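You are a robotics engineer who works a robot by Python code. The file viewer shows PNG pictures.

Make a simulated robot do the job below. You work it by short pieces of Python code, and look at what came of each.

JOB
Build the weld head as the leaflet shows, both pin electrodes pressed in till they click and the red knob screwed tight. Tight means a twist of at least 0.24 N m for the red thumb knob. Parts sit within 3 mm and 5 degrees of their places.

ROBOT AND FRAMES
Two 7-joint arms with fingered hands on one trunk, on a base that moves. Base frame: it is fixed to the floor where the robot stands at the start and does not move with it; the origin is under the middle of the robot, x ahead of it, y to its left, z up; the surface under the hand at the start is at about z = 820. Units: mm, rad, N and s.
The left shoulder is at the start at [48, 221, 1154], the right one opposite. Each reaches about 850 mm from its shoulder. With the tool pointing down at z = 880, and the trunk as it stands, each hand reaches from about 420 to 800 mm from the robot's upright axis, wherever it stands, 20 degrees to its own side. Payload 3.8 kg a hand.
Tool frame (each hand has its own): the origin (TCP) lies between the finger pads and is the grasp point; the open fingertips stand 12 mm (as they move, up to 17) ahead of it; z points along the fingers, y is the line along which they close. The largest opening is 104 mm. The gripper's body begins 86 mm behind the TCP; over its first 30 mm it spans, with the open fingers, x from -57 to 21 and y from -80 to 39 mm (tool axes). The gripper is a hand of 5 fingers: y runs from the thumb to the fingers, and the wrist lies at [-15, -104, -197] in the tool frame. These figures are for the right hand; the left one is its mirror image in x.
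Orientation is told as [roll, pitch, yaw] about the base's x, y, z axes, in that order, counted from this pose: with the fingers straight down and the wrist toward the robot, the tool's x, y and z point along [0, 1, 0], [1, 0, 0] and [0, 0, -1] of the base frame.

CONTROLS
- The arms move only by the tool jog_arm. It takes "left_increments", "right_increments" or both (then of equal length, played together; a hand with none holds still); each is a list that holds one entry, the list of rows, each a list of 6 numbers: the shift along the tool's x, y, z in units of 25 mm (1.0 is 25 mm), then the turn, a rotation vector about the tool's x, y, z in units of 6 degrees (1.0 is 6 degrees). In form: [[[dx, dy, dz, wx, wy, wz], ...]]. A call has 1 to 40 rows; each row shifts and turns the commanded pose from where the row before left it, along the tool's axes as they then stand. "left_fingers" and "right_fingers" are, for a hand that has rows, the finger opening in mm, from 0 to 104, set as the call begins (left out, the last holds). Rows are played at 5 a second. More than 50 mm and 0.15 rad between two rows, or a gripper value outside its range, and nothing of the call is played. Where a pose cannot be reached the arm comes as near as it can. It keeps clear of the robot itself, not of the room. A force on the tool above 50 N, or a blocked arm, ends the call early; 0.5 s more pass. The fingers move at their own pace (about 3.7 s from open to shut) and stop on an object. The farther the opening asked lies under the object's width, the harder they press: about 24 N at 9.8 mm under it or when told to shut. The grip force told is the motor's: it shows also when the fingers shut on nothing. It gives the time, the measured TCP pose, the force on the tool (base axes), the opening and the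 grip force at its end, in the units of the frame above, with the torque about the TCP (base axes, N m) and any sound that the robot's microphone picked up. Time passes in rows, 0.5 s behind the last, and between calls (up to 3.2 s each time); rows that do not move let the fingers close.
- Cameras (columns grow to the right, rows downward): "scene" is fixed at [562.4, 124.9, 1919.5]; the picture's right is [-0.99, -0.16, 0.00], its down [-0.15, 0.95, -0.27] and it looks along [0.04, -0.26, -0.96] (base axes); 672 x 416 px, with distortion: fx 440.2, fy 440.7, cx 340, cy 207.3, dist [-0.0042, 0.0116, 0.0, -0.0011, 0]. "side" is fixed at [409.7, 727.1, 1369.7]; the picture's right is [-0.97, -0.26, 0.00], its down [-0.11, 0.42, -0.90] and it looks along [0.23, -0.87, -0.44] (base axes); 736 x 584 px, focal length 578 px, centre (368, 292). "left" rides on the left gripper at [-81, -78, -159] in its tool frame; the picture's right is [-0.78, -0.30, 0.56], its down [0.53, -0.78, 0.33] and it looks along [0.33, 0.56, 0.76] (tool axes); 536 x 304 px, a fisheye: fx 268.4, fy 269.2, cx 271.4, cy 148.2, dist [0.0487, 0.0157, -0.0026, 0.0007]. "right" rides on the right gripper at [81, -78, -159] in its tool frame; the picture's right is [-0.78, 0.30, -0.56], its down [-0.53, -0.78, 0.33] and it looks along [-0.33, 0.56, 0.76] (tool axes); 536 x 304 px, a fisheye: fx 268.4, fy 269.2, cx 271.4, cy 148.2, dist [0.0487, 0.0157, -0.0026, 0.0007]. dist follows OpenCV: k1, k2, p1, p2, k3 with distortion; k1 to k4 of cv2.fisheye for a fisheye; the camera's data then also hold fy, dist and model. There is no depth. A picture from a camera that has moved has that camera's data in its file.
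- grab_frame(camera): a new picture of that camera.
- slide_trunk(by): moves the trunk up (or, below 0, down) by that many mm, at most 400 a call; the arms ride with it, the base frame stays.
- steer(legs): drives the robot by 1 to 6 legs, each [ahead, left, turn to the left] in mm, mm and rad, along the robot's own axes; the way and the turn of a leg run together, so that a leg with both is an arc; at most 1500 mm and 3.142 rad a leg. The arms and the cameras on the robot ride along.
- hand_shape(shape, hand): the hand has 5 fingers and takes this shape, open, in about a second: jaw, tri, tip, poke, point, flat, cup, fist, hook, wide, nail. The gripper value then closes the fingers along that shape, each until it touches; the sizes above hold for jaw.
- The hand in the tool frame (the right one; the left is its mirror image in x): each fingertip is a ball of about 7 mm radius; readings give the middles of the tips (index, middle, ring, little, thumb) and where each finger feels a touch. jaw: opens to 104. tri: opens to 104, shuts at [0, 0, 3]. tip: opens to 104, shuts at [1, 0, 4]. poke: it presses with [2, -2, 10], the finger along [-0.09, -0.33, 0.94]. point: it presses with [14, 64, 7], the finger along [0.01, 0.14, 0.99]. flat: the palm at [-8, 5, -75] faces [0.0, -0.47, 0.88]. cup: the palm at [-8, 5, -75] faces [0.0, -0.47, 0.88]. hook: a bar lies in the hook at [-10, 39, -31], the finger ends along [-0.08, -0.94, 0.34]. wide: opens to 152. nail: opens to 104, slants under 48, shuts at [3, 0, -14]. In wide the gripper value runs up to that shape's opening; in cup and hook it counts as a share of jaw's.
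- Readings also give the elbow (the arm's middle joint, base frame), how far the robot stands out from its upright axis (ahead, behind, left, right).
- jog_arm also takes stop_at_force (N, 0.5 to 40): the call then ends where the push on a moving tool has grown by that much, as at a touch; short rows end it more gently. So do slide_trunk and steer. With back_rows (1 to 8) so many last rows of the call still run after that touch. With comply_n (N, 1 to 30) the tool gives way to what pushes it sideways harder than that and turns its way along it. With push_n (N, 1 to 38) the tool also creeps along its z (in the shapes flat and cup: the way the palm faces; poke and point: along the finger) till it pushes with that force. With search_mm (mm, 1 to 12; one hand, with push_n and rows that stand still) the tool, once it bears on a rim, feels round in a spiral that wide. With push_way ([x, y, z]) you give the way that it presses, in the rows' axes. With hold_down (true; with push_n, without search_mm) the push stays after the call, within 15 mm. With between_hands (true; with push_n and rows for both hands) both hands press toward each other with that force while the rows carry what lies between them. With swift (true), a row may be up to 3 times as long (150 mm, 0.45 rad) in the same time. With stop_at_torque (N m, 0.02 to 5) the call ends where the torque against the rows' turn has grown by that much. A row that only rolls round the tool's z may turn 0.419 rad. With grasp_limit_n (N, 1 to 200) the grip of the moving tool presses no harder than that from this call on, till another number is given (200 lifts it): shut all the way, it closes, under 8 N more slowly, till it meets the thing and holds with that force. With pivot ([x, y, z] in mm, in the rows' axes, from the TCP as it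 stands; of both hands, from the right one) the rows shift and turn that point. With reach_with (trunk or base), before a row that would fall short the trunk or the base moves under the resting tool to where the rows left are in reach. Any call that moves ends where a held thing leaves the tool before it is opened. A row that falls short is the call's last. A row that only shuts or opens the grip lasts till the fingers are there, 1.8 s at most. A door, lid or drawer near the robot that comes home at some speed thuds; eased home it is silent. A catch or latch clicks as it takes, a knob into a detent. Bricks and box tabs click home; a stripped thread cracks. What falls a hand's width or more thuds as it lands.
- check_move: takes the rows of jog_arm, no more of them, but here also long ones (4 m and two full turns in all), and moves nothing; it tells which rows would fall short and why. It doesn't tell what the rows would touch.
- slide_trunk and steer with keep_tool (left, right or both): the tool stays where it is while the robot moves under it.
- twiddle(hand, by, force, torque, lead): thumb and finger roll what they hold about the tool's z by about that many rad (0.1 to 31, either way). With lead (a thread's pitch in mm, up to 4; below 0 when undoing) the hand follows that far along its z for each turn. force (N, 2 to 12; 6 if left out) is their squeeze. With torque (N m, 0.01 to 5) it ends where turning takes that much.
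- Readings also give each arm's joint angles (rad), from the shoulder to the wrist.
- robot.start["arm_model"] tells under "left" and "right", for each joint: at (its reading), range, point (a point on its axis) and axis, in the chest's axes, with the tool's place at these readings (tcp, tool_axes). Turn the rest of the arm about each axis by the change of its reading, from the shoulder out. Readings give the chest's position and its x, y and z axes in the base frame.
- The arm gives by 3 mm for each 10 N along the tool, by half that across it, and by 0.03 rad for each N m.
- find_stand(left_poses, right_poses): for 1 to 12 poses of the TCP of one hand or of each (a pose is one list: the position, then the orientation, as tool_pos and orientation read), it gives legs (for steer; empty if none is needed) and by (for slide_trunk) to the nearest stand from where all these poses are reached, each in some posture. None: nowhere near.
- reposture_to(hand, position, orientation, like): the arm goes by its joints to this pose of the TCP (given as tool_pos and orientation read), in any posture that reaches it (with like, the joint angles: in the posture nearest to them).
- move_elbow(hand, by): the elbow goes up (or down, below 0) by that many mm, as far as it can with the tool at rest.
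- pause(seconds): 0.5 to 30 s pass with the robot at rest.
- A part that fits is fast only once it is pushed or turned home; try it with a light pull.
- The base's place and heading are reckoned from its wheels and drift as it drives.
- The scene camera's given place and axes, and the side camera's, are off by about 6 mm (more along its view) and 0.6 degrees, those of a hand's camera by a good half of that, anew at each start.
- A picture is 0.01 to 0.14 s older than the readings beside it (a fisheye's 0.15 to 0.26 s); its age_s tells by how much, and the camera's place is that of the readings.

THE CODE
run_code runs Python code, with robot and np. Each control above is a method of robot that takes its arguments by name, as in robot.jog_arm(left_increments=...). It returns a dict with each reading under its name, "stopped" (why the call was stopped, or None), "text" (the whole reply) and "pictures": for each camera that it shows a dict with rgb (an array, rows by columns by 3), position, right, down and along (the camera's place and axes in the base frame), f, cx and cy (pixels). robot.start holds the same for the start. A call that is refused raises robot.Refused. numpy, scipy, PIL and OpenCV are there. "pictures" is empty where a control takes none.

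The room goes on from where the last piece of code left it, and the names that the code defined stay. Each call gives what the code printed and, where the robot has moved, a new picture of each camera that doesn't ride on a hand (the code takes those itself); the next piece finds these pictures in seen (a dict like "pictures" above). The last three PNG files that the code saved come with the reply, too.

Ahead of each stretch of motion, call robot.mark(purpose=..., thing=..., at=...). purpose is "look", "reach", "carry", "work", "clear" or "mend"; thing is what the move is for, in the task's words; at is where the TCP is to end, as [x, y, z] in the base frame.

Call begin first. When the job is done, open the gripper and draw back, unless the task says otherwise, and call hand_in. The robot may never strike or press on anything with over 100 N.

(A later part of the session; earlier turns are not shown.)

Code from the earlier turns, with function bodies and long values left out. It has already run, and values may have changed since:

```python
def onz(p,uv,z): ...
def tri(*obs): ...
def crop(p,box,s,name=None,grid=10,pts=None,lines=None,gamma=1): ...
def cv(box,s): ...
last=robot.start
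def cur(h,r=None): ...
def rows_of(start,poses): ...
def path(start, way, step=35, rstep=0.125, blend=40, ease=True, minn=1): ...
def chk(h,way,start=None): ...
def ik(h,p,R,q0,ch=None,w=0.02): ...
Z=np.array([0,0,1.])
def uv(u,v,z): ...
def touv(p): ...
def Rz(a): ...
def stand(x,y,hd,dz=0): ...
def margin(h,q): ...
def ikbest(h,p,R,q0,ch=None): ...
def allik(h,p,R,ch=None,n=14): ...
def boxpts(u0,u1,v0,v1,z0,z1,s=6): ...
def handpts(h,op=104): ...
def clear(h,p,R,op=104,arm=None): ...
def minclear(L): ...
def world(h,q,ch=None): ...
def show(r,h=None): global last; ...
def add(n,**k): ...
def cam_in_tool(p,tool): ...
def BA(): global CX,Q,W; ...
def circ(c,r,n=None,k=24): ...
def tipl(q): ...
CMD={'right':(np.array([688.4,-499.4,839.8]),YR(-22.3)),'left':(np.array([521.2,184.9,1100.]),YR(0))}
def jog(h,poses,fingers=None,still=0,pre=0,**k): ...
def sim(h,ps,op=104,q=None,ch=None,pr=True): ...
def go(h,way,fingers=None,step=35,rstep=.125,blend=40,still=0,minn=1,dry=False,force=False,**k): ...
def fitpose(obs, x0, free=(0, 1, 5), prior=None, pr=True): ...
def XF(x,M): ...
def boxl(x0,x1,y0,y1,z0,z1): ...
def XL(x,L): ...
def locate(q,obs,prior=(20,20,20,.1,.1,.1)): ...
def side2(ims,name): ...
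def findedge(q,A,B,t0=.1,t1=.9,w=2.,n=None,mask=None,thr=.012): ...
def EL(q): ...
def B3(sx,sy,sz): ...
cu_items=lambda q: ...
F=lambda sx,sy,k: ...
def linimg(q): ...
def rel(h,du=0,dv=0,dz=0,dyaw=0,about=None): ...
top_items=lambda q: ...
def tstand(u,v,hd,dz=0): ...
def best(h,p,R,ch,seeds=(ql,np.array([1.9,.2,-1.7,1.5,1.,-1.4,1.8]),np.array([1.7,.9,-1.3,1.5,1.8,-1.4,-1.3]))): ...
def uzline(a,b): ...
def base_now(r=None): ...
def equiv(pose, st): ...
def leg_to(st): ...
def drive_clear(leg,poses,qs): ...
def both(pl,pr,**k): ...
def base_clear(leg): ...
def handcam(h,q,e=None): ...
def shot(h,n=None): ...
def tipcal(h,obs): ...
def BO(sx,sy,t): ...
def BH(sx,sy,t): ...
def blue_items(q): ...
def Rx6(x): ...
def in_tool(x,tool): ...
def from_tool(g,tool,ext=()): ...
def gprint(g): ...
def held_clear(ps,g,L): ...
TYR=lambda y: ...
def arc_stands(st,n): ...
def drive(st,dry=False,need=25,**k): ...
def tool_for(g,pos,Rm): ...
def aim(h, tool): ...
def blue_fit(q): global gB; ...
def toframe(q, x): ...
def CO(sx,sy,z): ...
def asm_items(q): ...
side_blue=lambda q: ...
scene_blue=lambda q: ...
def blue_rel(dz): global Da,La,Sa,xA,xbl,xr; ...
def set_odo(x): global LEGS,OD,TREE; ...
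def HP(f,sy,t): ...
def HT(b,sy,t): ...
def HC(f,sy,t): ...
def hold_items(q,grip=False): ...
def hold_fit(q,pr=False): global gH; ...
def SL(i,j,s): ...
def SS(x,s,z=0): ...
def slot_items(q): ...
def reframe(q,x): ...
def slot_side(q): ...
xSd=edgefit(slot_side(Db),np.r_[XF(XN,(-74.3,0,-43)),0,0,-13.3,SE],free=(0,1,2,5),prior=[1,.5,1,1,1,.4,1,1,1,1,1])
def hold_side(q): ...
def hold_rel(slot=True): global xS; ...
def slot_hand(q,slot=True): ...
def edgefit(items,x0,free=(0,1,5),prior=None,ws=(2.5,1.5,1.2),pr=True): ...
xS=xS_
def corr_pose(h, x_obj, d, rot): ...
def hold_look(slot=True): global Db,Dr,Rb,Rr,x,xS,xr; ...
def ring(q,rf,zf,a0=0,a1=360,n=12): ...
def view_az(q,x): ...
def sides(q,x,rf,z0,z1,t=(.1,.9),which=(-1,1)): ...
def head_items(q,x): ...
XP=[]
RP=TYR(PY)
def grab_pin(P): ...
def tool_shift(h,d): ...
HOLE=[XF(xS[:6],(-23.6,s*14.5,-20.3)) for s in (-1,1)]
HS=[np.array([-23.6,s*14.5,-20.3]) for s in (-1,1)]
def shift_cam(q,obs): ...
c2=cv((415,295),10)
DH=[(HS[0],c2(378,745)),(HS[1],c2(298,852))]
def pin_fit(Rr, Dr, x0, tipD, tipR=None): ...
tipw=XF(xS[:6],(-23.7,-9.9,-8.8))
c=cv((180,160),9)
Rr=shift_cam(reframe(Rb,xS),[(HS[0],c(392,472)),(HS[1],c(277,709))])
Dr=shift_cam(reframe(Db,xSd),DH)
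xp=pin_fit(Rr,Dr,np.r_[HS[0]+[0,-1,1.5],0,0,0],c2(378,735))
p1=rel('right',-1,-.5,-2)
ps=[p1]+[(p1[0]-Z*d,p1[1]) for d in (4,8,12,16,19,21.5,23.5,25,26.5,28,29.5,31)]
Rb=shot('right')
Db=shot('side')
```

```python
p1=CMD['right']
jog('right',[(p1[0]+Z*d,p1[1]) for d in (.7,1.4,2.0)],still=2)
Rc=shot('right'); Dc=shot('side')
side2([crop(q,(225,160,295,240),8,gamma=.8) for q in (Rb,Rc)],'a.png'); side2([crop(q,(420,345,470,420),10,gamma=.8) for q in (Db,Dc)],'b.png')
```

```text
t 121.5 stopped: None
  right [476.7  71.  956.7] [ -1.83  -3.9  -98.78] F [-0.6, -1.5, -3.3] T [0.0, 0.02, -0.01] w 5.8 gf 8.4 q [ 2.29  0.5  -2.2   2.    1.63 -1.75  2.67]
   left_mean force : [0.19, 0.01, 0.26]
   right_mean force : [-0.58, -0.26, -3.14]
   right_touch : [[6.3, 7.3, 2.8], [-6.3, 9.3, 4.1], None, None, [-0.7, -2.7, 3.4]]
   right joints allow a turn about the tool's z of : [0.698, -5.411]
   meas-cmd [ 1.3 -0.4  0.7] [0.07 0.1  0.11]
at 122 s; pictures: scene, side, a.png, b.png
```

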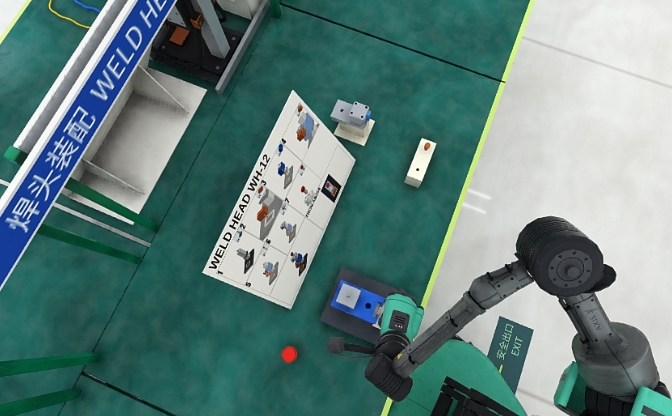

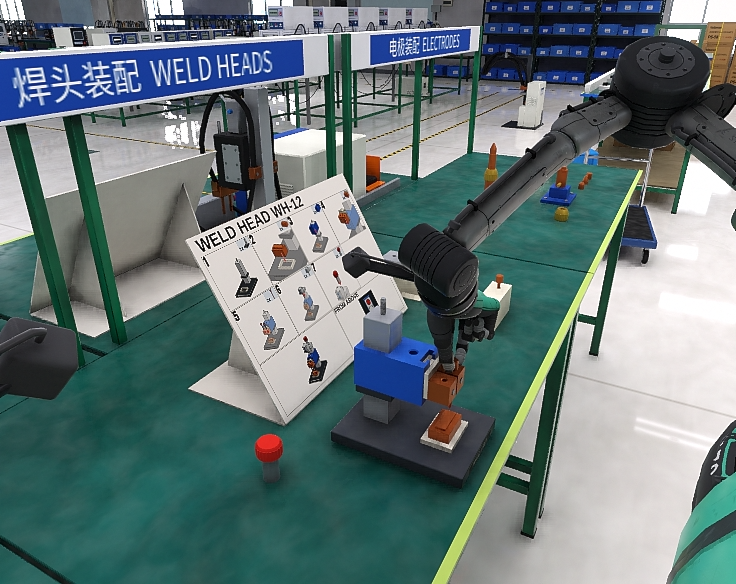

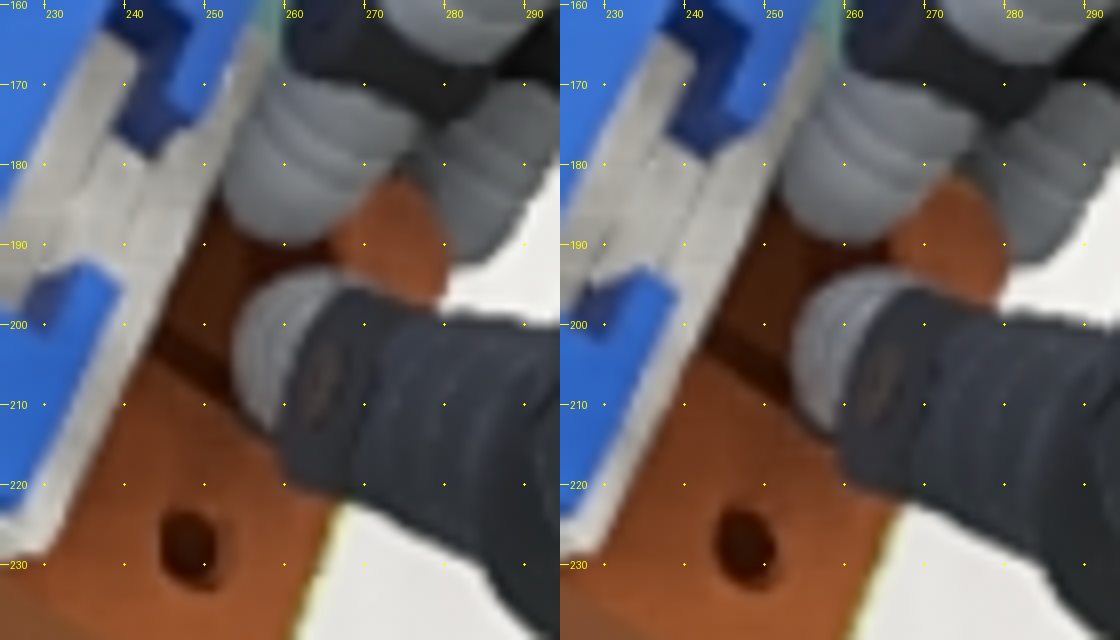

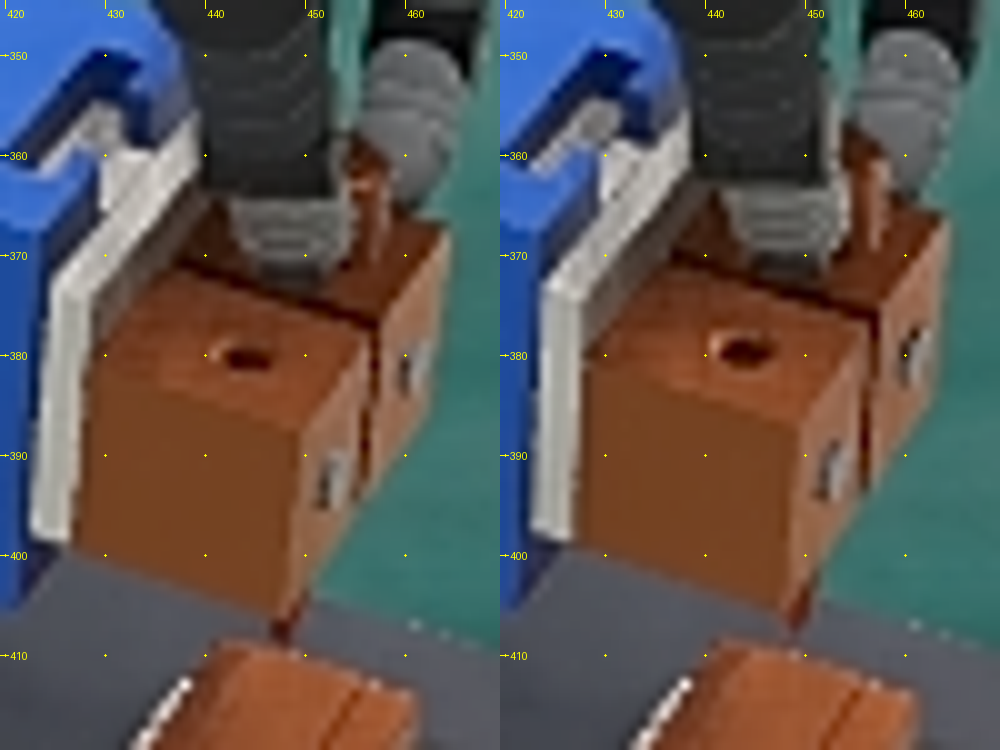

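```python
robot.mark(purpose='clear',thing='first pin electrode',at=[472,71,990])
jog('right',[rel('right',0,0,-1)],fingers=28,still=2)
P2=XP[1][:3]+[.3,-.8,0]
if last['right_grip_width']>20:
    robot.mark(purpose='reach',thing='second pin electrode',at=[float(k) for k in P2])
    p,R=CMD['right']; G=P2-Z*3.5-RP@np.array([.3,1.2,0])
    way=[(p+uv(-5,0,42),R),(p+uv(-5,-100,45),TYR(-80)),(G+uv(-5,40,62),RP),(G+Z*30,RP)]
    ps=path(CMD['right'],way,step=34,blend=20)+[(G+Z*d,RP) for d in (19,9,3,0)]; sim('right',ps,28)
    jog('right',ps,still=1)
    q=shot('right'); x0=np.r_[P2,0,0,0,6.65,13.7]
    x=edgefit(head_items(q,x0),x0,free=(0,1),prior=[3,3,1,1,1,1,1,3]); pt=q['tool'][1].T@(x[:3]-q['tool'][0]); print('pin in tool',pt,last['right_fingertips'])
    crop(q,(225,150,315,240),10,'a.png',gamma=.8,lines=EL(q)+tipl(q))
    Dc=shot('side'); crop(Dc,(410,335,480,430),10,'b.png',gamma=.8)
```

```text
t 122.6 stopped: None
  right [476.3  71.6 956.5] [ -1.6   -3.95 -98.95] F [-1.5, 0.9, 1.6] T [-0.01, 0.0, -0.02] w 26.8 gf 0.1 q [ 2.29  0.5  -2.2   2.    1.63 -1.75  2.67]
   left_mean force : [0.42, 0.1, 0.09]
   right_mean force : [-0.72, 0.58, -1.58]
   right_touch : [[14.0, 18.9, 5.8], None, None, None, None]
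   right joints allow a turn about the tool's z of : [0.698, -5.411]
   meas-cmd [0.9 0.2 1.5] [-0.02 -0.11 -0.05]
sim 20 rows {'leaflet': 172, 'column': 64, 'cyl': 107, 'pins': -5, 'knob': 215, 'sign': 479, 'blue': 9, 'holder': 5, 'table': 66} err 0.0 q [ 2.39  1.31 -2.57  1.46  1.16 -0.92  1.17]
t 126.9 stopped: None
  right [ 430.5 -341.3  900.7] [ -0.11   0.34 -68.47] F [0.5, -0.5, 0.6] T [-0.03, 0.01, -0.02] w 29.4 gf 0.0 q [ 2.05  1.38 -2.14  1.46  1.08 -1.01  1.13]
   right joints allow a turn about the tool's z of : [1.571, -1.571]
   meas-cmd [-2.1   0.39 -1.94] [ 0.28  0.23 -0.27]
efit [ 432.82 -340.76  906.14    0.      0.      0.      6.65   13.7 ] sd [0.07 0.1 ] 
   res [0.2, 0.3, 0.4, 0.1, 0.2, 0.4, 0.4, -0.2, 0.3, -0.1, 0.4, 0.2, 0.3, 0.5, 0.5, 0.5]
pin in tool [ 2.35  0.32 -5.44] [[8.8, 21.1, 4.5], [-9.9, 20.7, 4.0], [-25.2, -7.0, -55.2], [-35.7, -7.8, -62.3], [-0.5, -22.4, 3.0]]
at 127 s; pictures: scene, side, a.png, b.png
```

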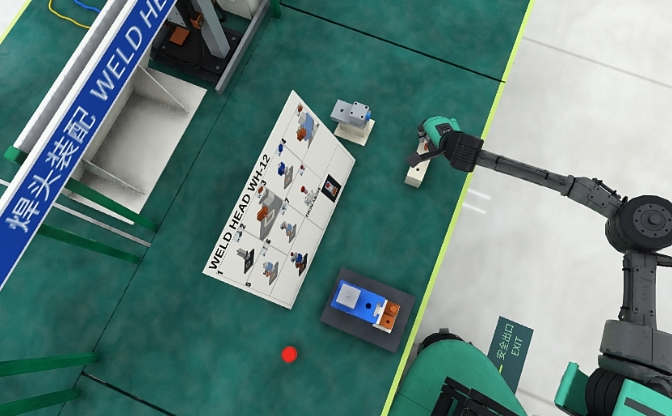

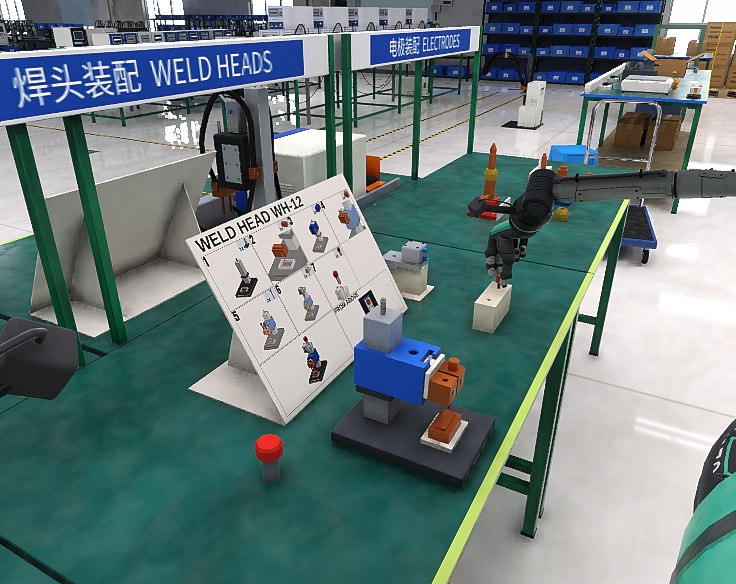

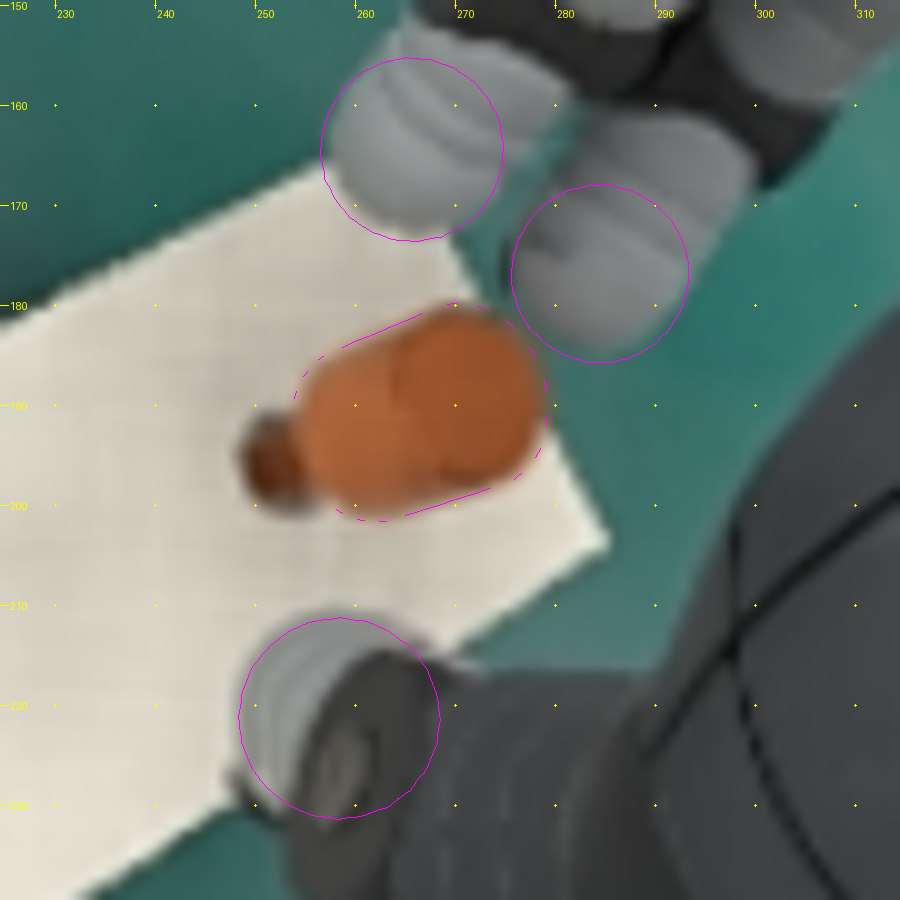

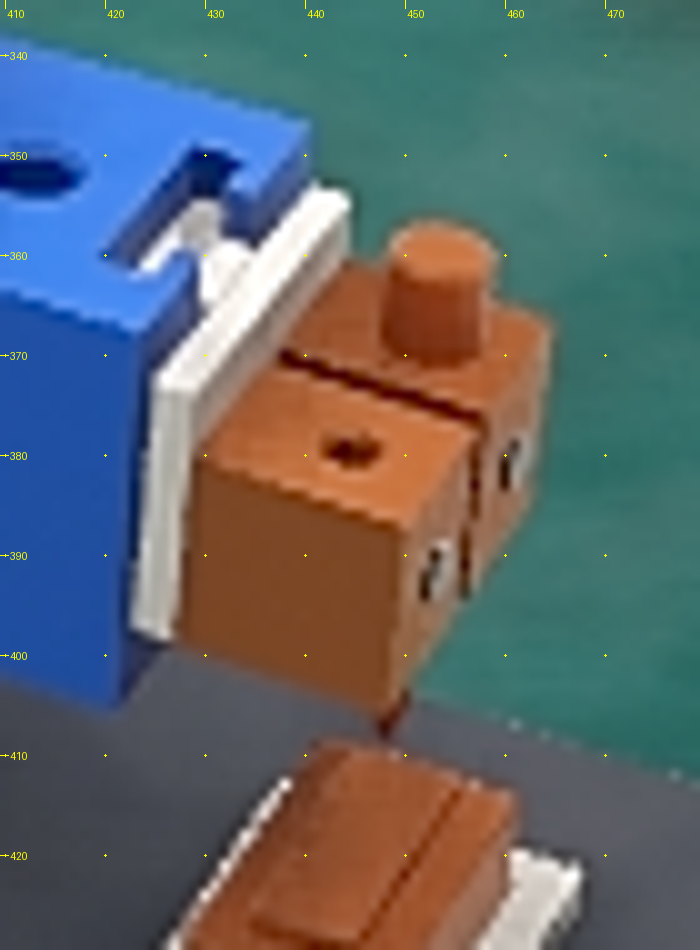

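```python
jog('right',[tool_shift('right',(1.9,-.4,-2.7))],fingers=0,still=6,grasp_limit_n=9)
tc=last.get('right_touch'); print(last['right_fingertips'])
if tc and tc[0] and tc[1] and tc[4]:
    robot.mark(purpose='carry',thing='second pin electrode',at=[float(k) for k in HOLE[1]+Z*12])
    RI=TYR(-88); T=HOLE[1]+Z*(77+9)-RI@np.array([0,1.5,0])
    ps=[rel('right',0,0,d) for d in (4,11,20,30,40,50,61,74)]
    ps+=path(ps[-1],[(ps[-1][0]+Z*25,RP),(T+uv(-3,-130,26),TYR(-78)),(T+Z*20,RI),(T,RI)],step=32,blend=14)
    print(robot.check_move(right_increments=[rows_of(CMD['right'],ps)])['text'].split('\n')[0])
    jog('right',ps,still=2)
Rb=shot('right'); Db=shot('side')
crop(Rb,(180,150,300,260),9,'a.png',gamma=.8,pts=HOLE); crop(Db,(415,295,480,410),10,'b.png'); print(last['right_fingertips'])
```

```text
t 128.8 stopped: None
  right [ 432.3 -340.1  904.1] [ -0.11   0.34 -68.47] F [-0.1, 0.0, 0.2] T [0.0, -0.02, -0.01] w 7.1 gf 6.2 q [ 2.05  1.38 -2.13  1.46  1.08 -1.01  1.13]
   left_mean force : [0.01, -0.01, -0.02]
   right_mean force : [-0.01, -0.23, 0.11]
   right_touch : [[2.9, 4.9, 3.7], [-5.9, 10.1, 4.0], None, None, [-1.5, -2.1, 1.9]]
   right joints allow a turn about the tool's z of : [1.571, -1.571]
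   meas-cmd [-1.91  0.51 -1.24] [ 0.28  0.23 -0.27]
[[8.5, 5.7, 2.8], [-8.8, 14.6, 4.2], [-24.5, -7.1, -59.3], [-36.9, -8.3, -65.2], [0.0, -7.6, 2.1]]
every row is in reach
t 134.6 stopped: None
  right [ 482.3   96.8 1029.8] [  -0.34    0.06 -101.3 ] F [0.1, 0.6, 0.6] T [-0.03, -0.03, 0.0] w 5.8 gf 6.6 q [ 2.46  0.48 -2.14  1.96  1.83 -1.78  2.62]
   left_mean force : [0.02, 0.02, -0.09]
   right_mean force : [0.22, -0.02, -0.56]
   right_touch : [[3.0, 5.4, 2.7], [-6.1, 10.3, 3.9], None, None, [-2.6, -2.1, 3.4]]
   right joints allow a turn about the tool's z of : [0.873, -5.411]
   meas-cmd [ 0.66 -1.18  2.23] [ 0.12  0.33 -0.1 ]
[[8.3, 4.8, 2.5], [-7.9, 13.5, 4.0], [-25.6, -3.9, -65.7], [-36.6, -5.6, -70.1], [0.2, -9.0, 2.6]]
at 135 s; pictures: scene, side, a.png, b.png
```

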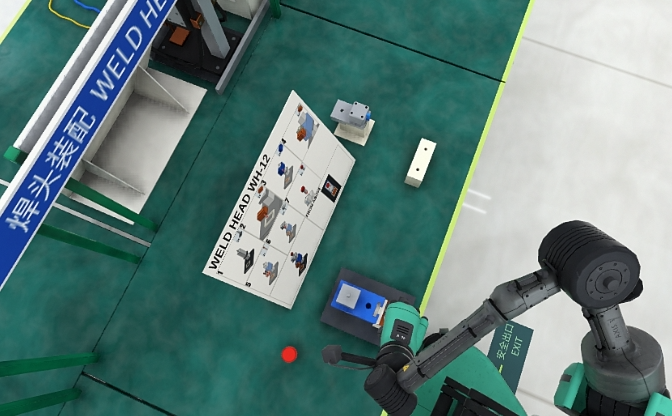

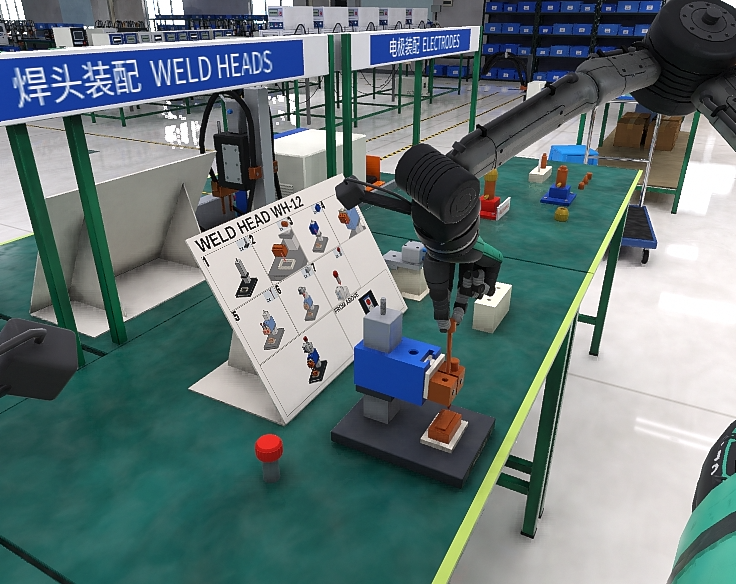

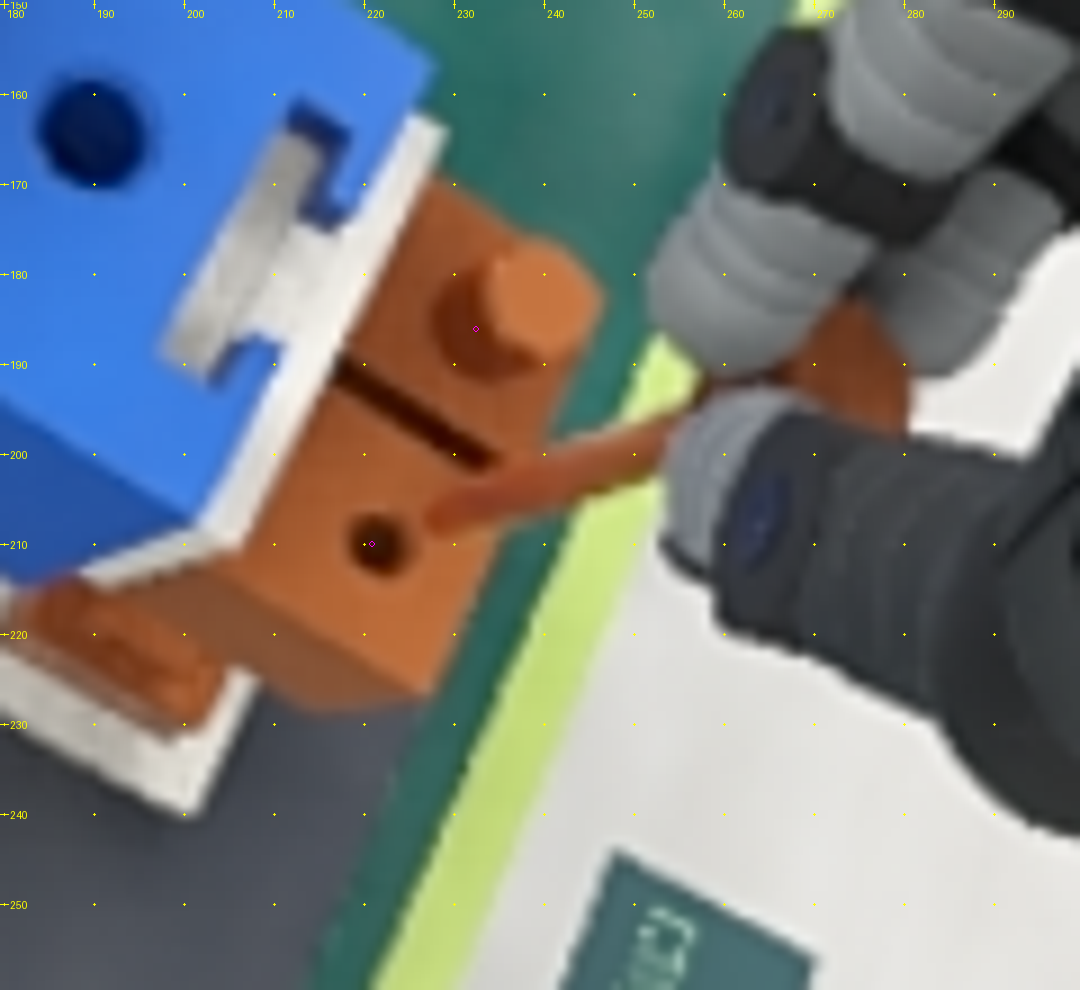

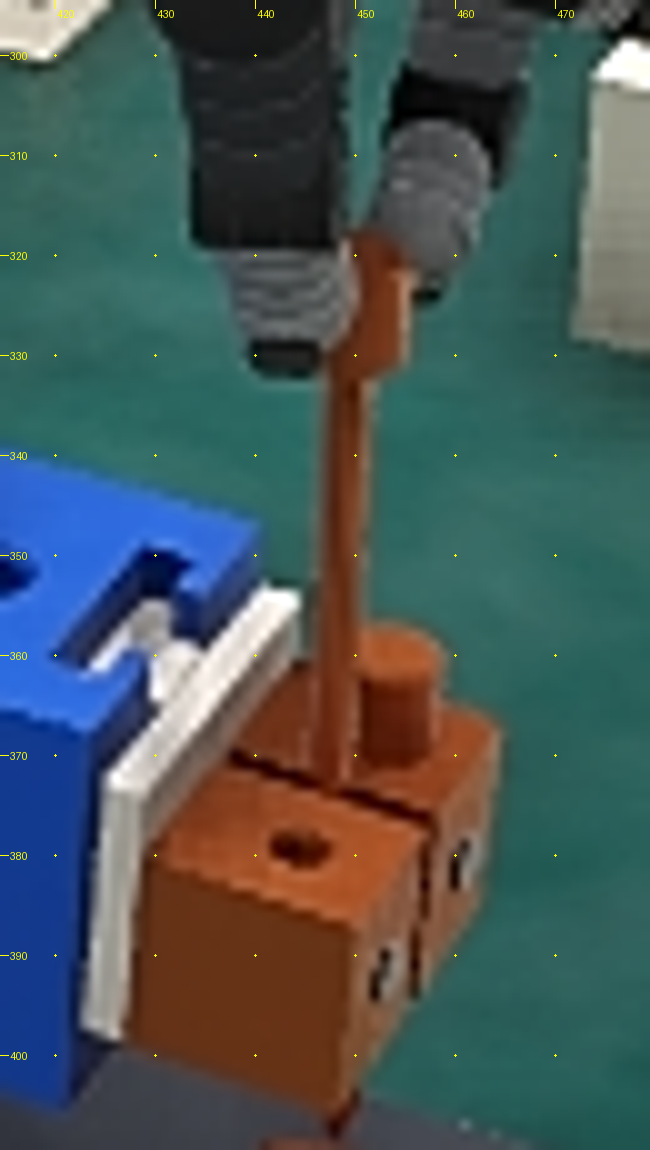

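```python
c=cv((180,150),9); DH=[(HS[1],c2(300,849))]
Rr=shift_cam(reframe(Rb,xS),[(HS[1],c(379,545))]); Dr=shift_cam(reframe(Db,xSd),DH)
tz=last['right_tool_pos'][2]-1021.1+.5
print('tip by hand cam at known height',onz(Rr,c(426,520),HS[1][2]+tz)-HS[1], 'tri',tri((Rr,c(426,520)),(Dr,c2(330,800)))[0]-HS[1])
x0=np.r_[HS[1]+[-2,0,tz],0,0,0,2.8]
for i in range(2):
    its=sides(Rr,x0,lambda e:e[0],lambda e:0,lambda e:66,(.4,.72))+sides(Rr,x0,lambda e:e[0],lambda e:0,lambda e:66,(.1,.22))+sides(Dr,x0,lambda e:e[0],lambda e:0,lambda e:66,(.4,.9))
    x0=edgefit(its,x0,free=(0,1,3,4,6),prior=[3,3,3,5,5,5,.3])
print(x0[:3]-HS[1],x0[3:5])
crop(Rr,(200,170,290,240),10,'a.png',gamma=.8,lines=EL(Rr)+XL(x0[:6],circ(np.array([0,0,80.5]),6.65))); crop(Dr,(430,305,480,390),10,'b.png',lines=EL(Dr)+XL(x0[:6],circ(np.array([0,0,80.5]),6.65)))
```

```text
shift [0.75 0.11]
shift [ 0.89 -0.79]
tip by hand cam at known height [-0.48 -2.    9.2 ] tri [-1.97 -3.54  5.91]
efit [-26.51  12.82 -11.1    1.35   1.82   0.     2.59] sd [0.6  0.79 1.04 0.78 0.09] 
   res [-0.0, 0.0, 0.5, -0.1, -0.1, 0.4]
efit [-25.7   12.54 -11.1    1.4    0.57   0.     2.81] sd [0.63 0.78 1.09 0.82 0.09] 
   res [0.3, 0.0, 0.2, -0.4, -0.0, -0.0]
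[-2.1  -1.96  9.2 ] [1.4  0.57]
at 135 s; pictures: a.png, b.png
```

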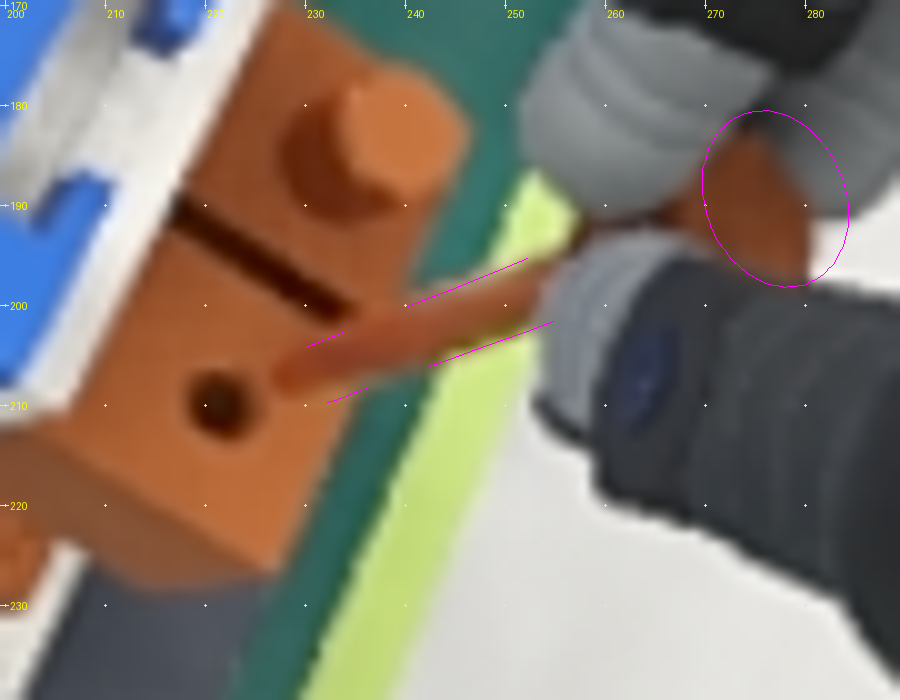

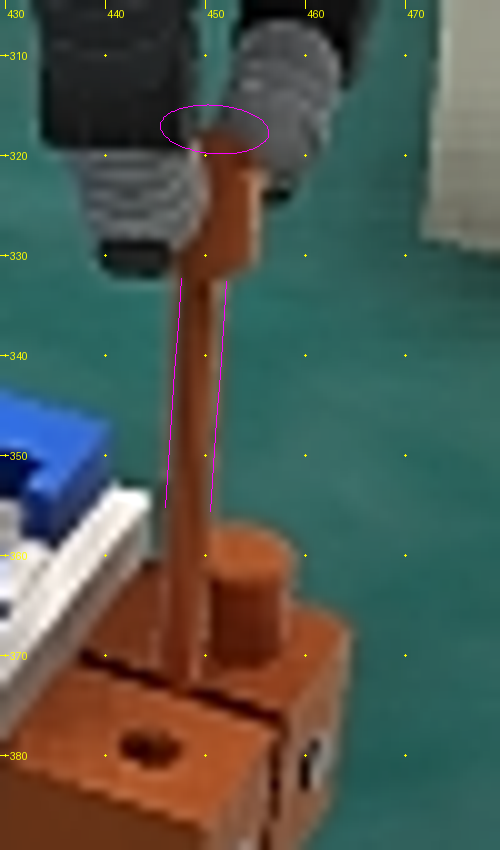

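```python
xp=fitpose([(Rr,(0,0,0),(227.2,207.2)),(Dr,(0,0,0),(447.1,374.5)),(Rr,(0,0,80),(273.6,191.2)),(Dr,(0,0,80),(449.7,319.7))],np.r_[HS[1]+[-2,-2,7],0,0,0],free=range(5)); d=xp[:3]-HS[1]; print(d,xp[3:5])
p1=corr_pose('right',XF(xS[:6],xp[:3]),(-d[0],-d[1],-d[2]+1),(-xp[3]*.8,-xp[4]*.8,0))
go('right',[p1],step=3,rstep=.03,still=1)
Rb=shot('right'); Db=shot('side')
crop(Rb,(180,150,300,260),9,'a.png',gamma=.8); crop(Db,(415,295,480,410),10,'b.png')
```

```text
fit [-25.37  11.35 -13.58  -0.4    0.86   0.  ] sd [0.25 0.33 0.34 0.27 0.24] res [ 0.1  0.1 -0.1 -0.3 -0.1 -0.   0.2  0.2]
[-1.77 -3.15  6.72] [-0.4   0.86]
t 135.7 stopped: None
  right [ 483.4   99.9 1022.6] [   0.57    0.4  -101.3 ] F [-0.7, -0.3, -0.5] T [0.0, -0.02, 0.03] w 5.4 gf 6.3 q [ 2.45  0.48 -2.14  1.97  1.81 -1.76  2.65]
   right_touch : [[3.0, 5.3, 2.9], [-6.2, 10.2, 3.7], None, None, [-1.8, -2.6, 2.3]]
   right joints allow a turn about the tool's z of : [0.873, -5.411]
   meas-cmd [ 0.37 -0.52  0.71] [ 0.13  0.1  -0.1 ]
at 136 s; pictures: scene, side, a.png, b.png
```

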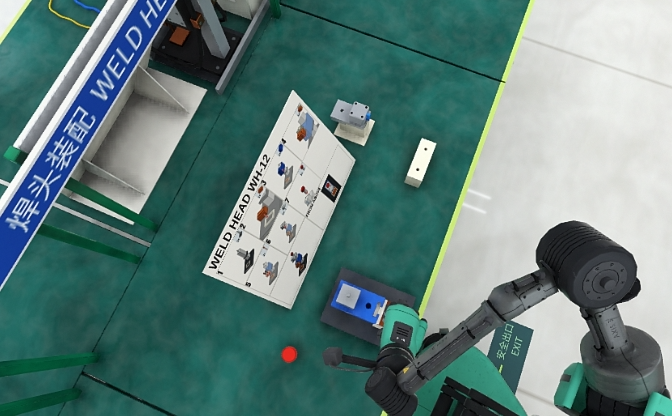

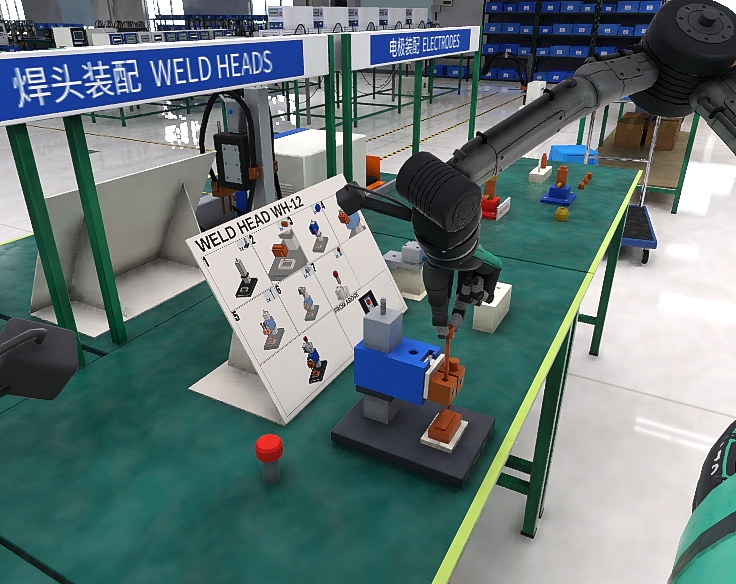

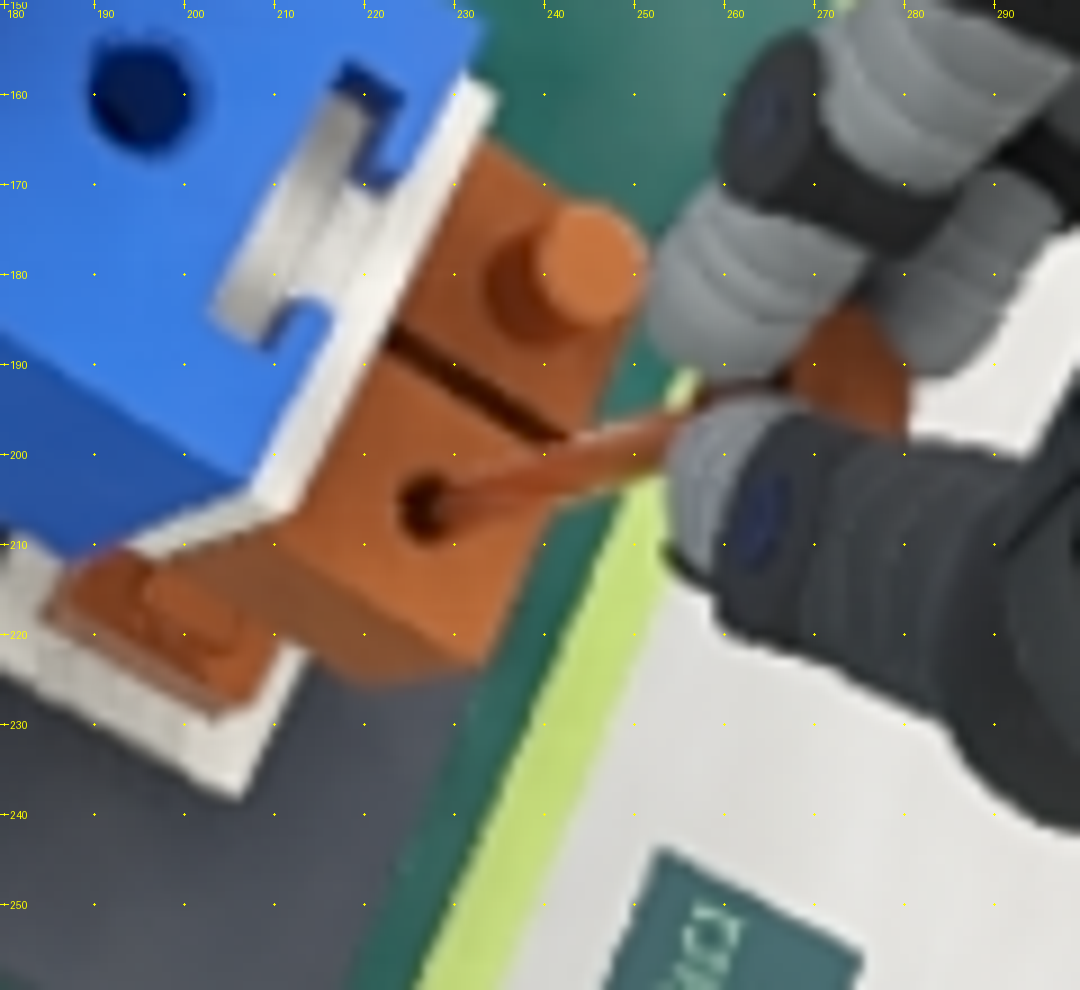

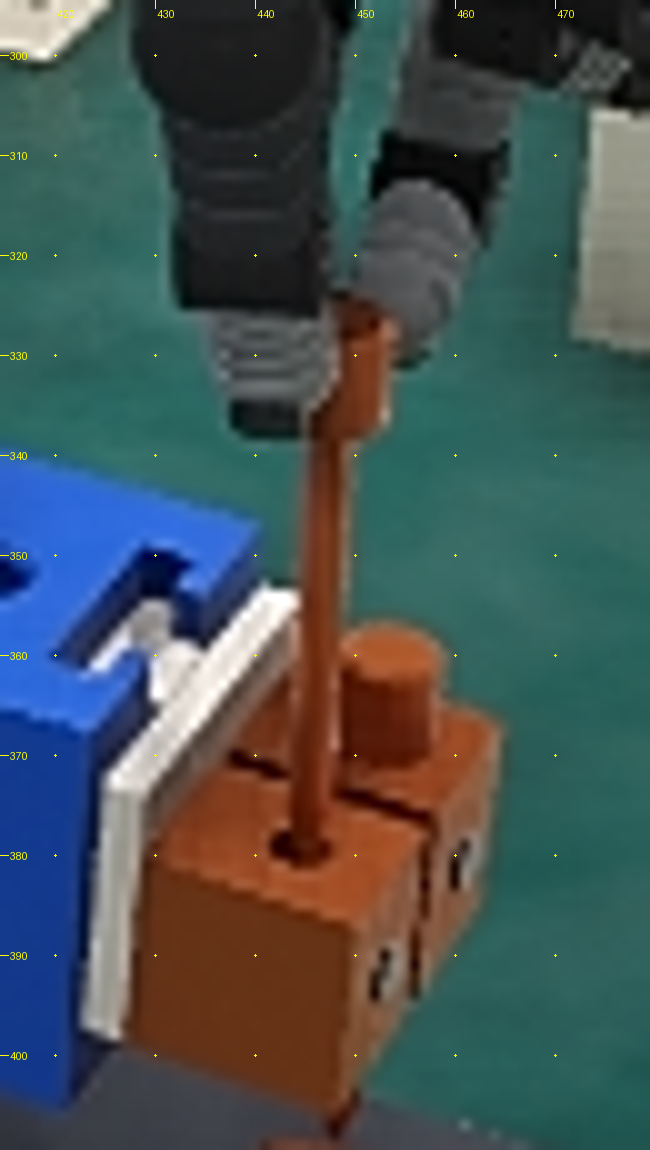

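```python
robot.mark(purpose='work',thing='second pin electrode',at=[float(k) for k in HOLE[1]+Z*12])
p1=rel('right',.2,0,0)
ps=[(p1[0]-Z*d,p1[1]) for d in (1.5,4,7.5,11,15,20,25,30,35,40,45,50,54,57.5,60,62,63.5,65,66.5,68,69.5,71)]
jog('right',ps,stop_at_force=4.5)
Rb=shot('right'); Db=shot('side')
crop(Rb,(200,130,320,240),8,'a.png',gamma=.8); crop(Db,(415,335,480,430),10,'b.png')
```

```text
t 138.4 stopped: stopped in row 11 (right hand): the force on the tool changed by as much as was asked; the commanded pose now lies on the row's line, as far along as the tool got
  right [481.4 100.9 989.9] [   0.57    0.4  -101.3 ] F [0.5, -1.5, -2.3] T [-0.04, -0.01, 0.05] w 4.6 gf 8.7 q [ 2.39  0.47 -2.17  1.99  1.77 -1.72  2.7 ]
   right_touch : [[2.9, 4.6, 4.0], [-7.4, 10.7, 4.3], None, None, [-2.7, -2.7, 3.5]]
   right joints allow a turn about the tool's z of : [0.698, -5.411]
   stopped in row 11 (right hand) : the force on the tool changed by as much as was asked; the commanded pose now lies on the row's line, as far along as the tool got
   meas-cmd [0. 0. 0.] [0. 0. 0.]
at 138 s; pictures: scene, side, a.png, b.png
```

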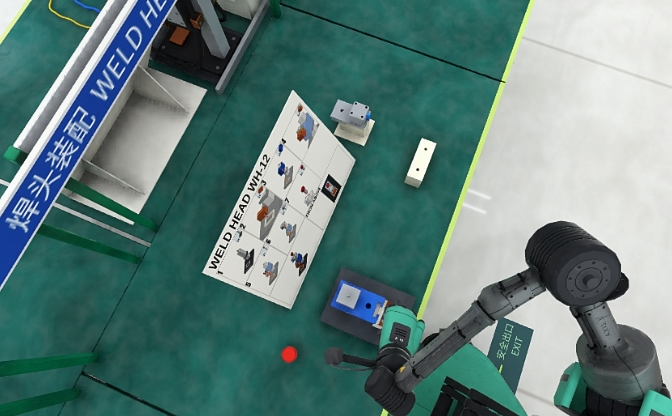

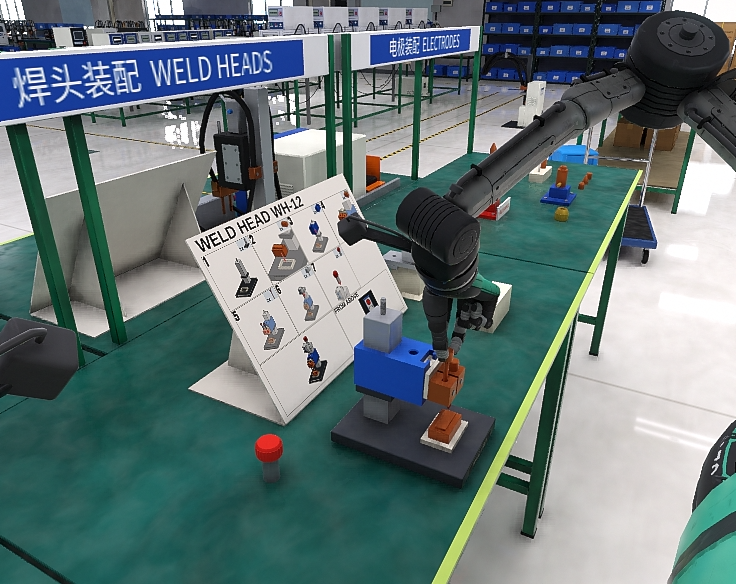

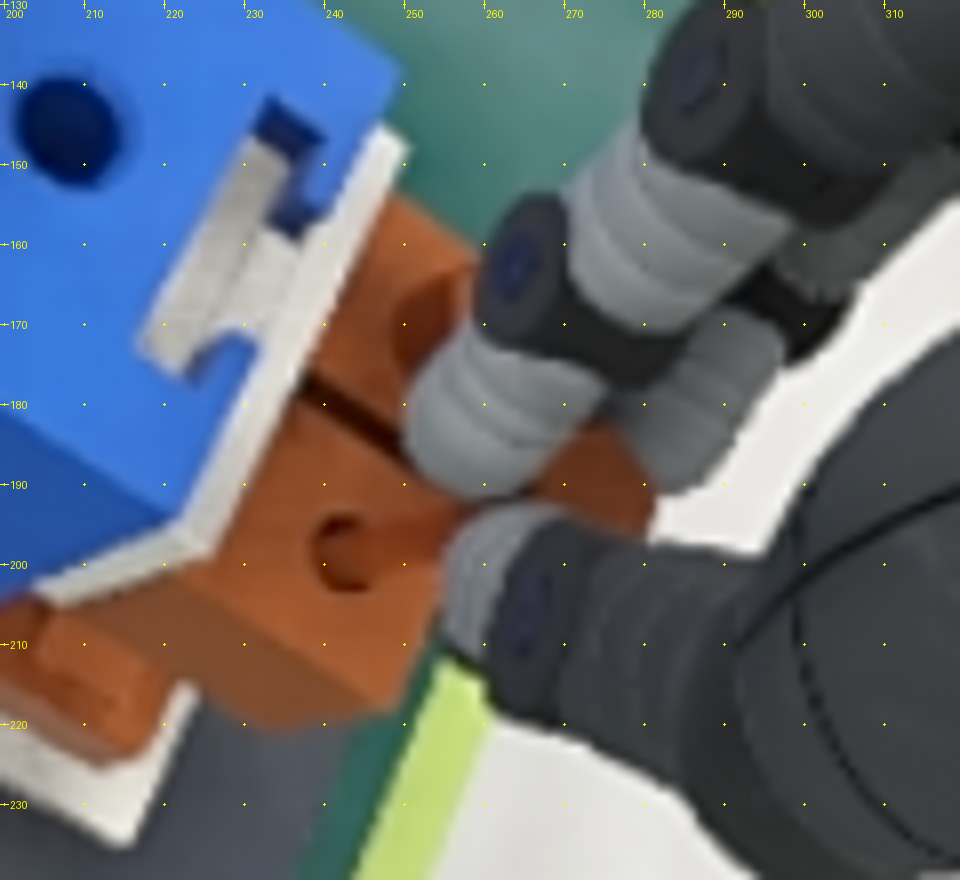

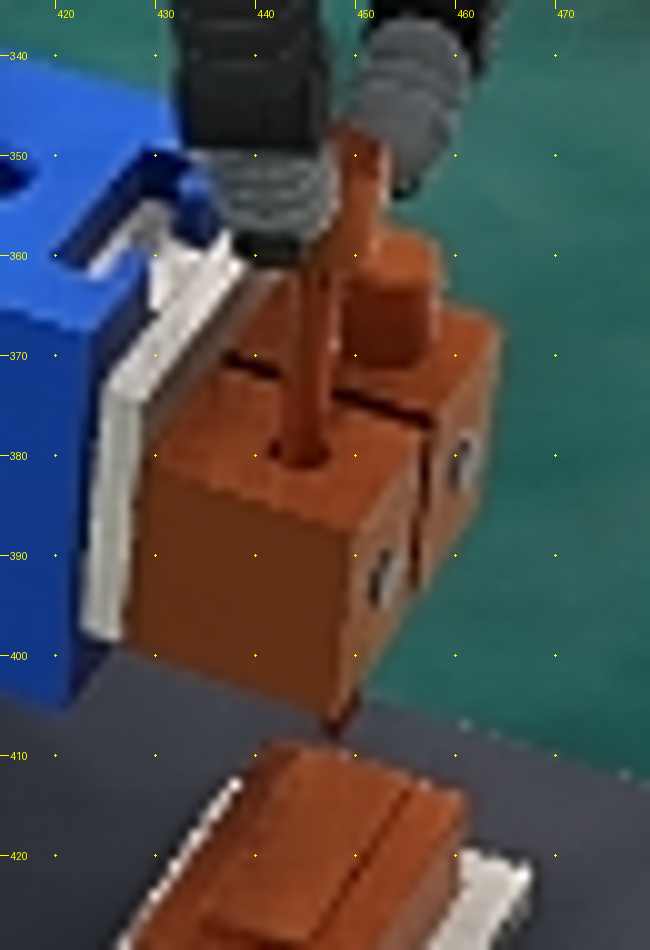

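```python
p1=rel('right',.8,-1.4,-1.5)
ps=[p1]+[(p1[0]-Z*d,p1[1]) for d in (3.5,7.5,11.5,15.5,19.5,23,26,28,29.5,31,32.5,34,35.5,37)]
jog('right',ps,stop_at_force=6.5)
Rb=shot('right'); Db=shot('side')
crop(Rb,(200,130,320,240),8,'a.png',gamma=.8); crop(Db,(415,335,480,430),10,'b.png')
```

```text
t 141.2 stopped: stopped in row 12 (right hand): the force on the tool changed by as much as was asked; the commanded pose now lies on the row's line, as far along as the tool got
  right [484.2  97.8 961.7] [   0.69    0.4  -101.3 ] F [-0.6, -0.6, 0.5] T [-0.03, -0.01, 0.01] w 6.4 gf 8.8 q [ 2.33  0.46 -2.19  1.99  1.72 -1.68  2.73]
   right_touch : [[5.5, 5.4, 6.6], [-6.8, 9.5, 4.3], None, None, [-2.3, -3.1, 2.2]]
   right joints allow a turn about the tool's z of : [0.698, -5.585]
   stopped in row 12 (right hand) : the force on the tool changed by as much as was asked; the commanded pose now lies on the row's line, as far along as the tool got
   meas-cmd [0. 0. 0.] [0. 0. 0.]
at 141 s; pictures: scene, side, a.png, b.png
```

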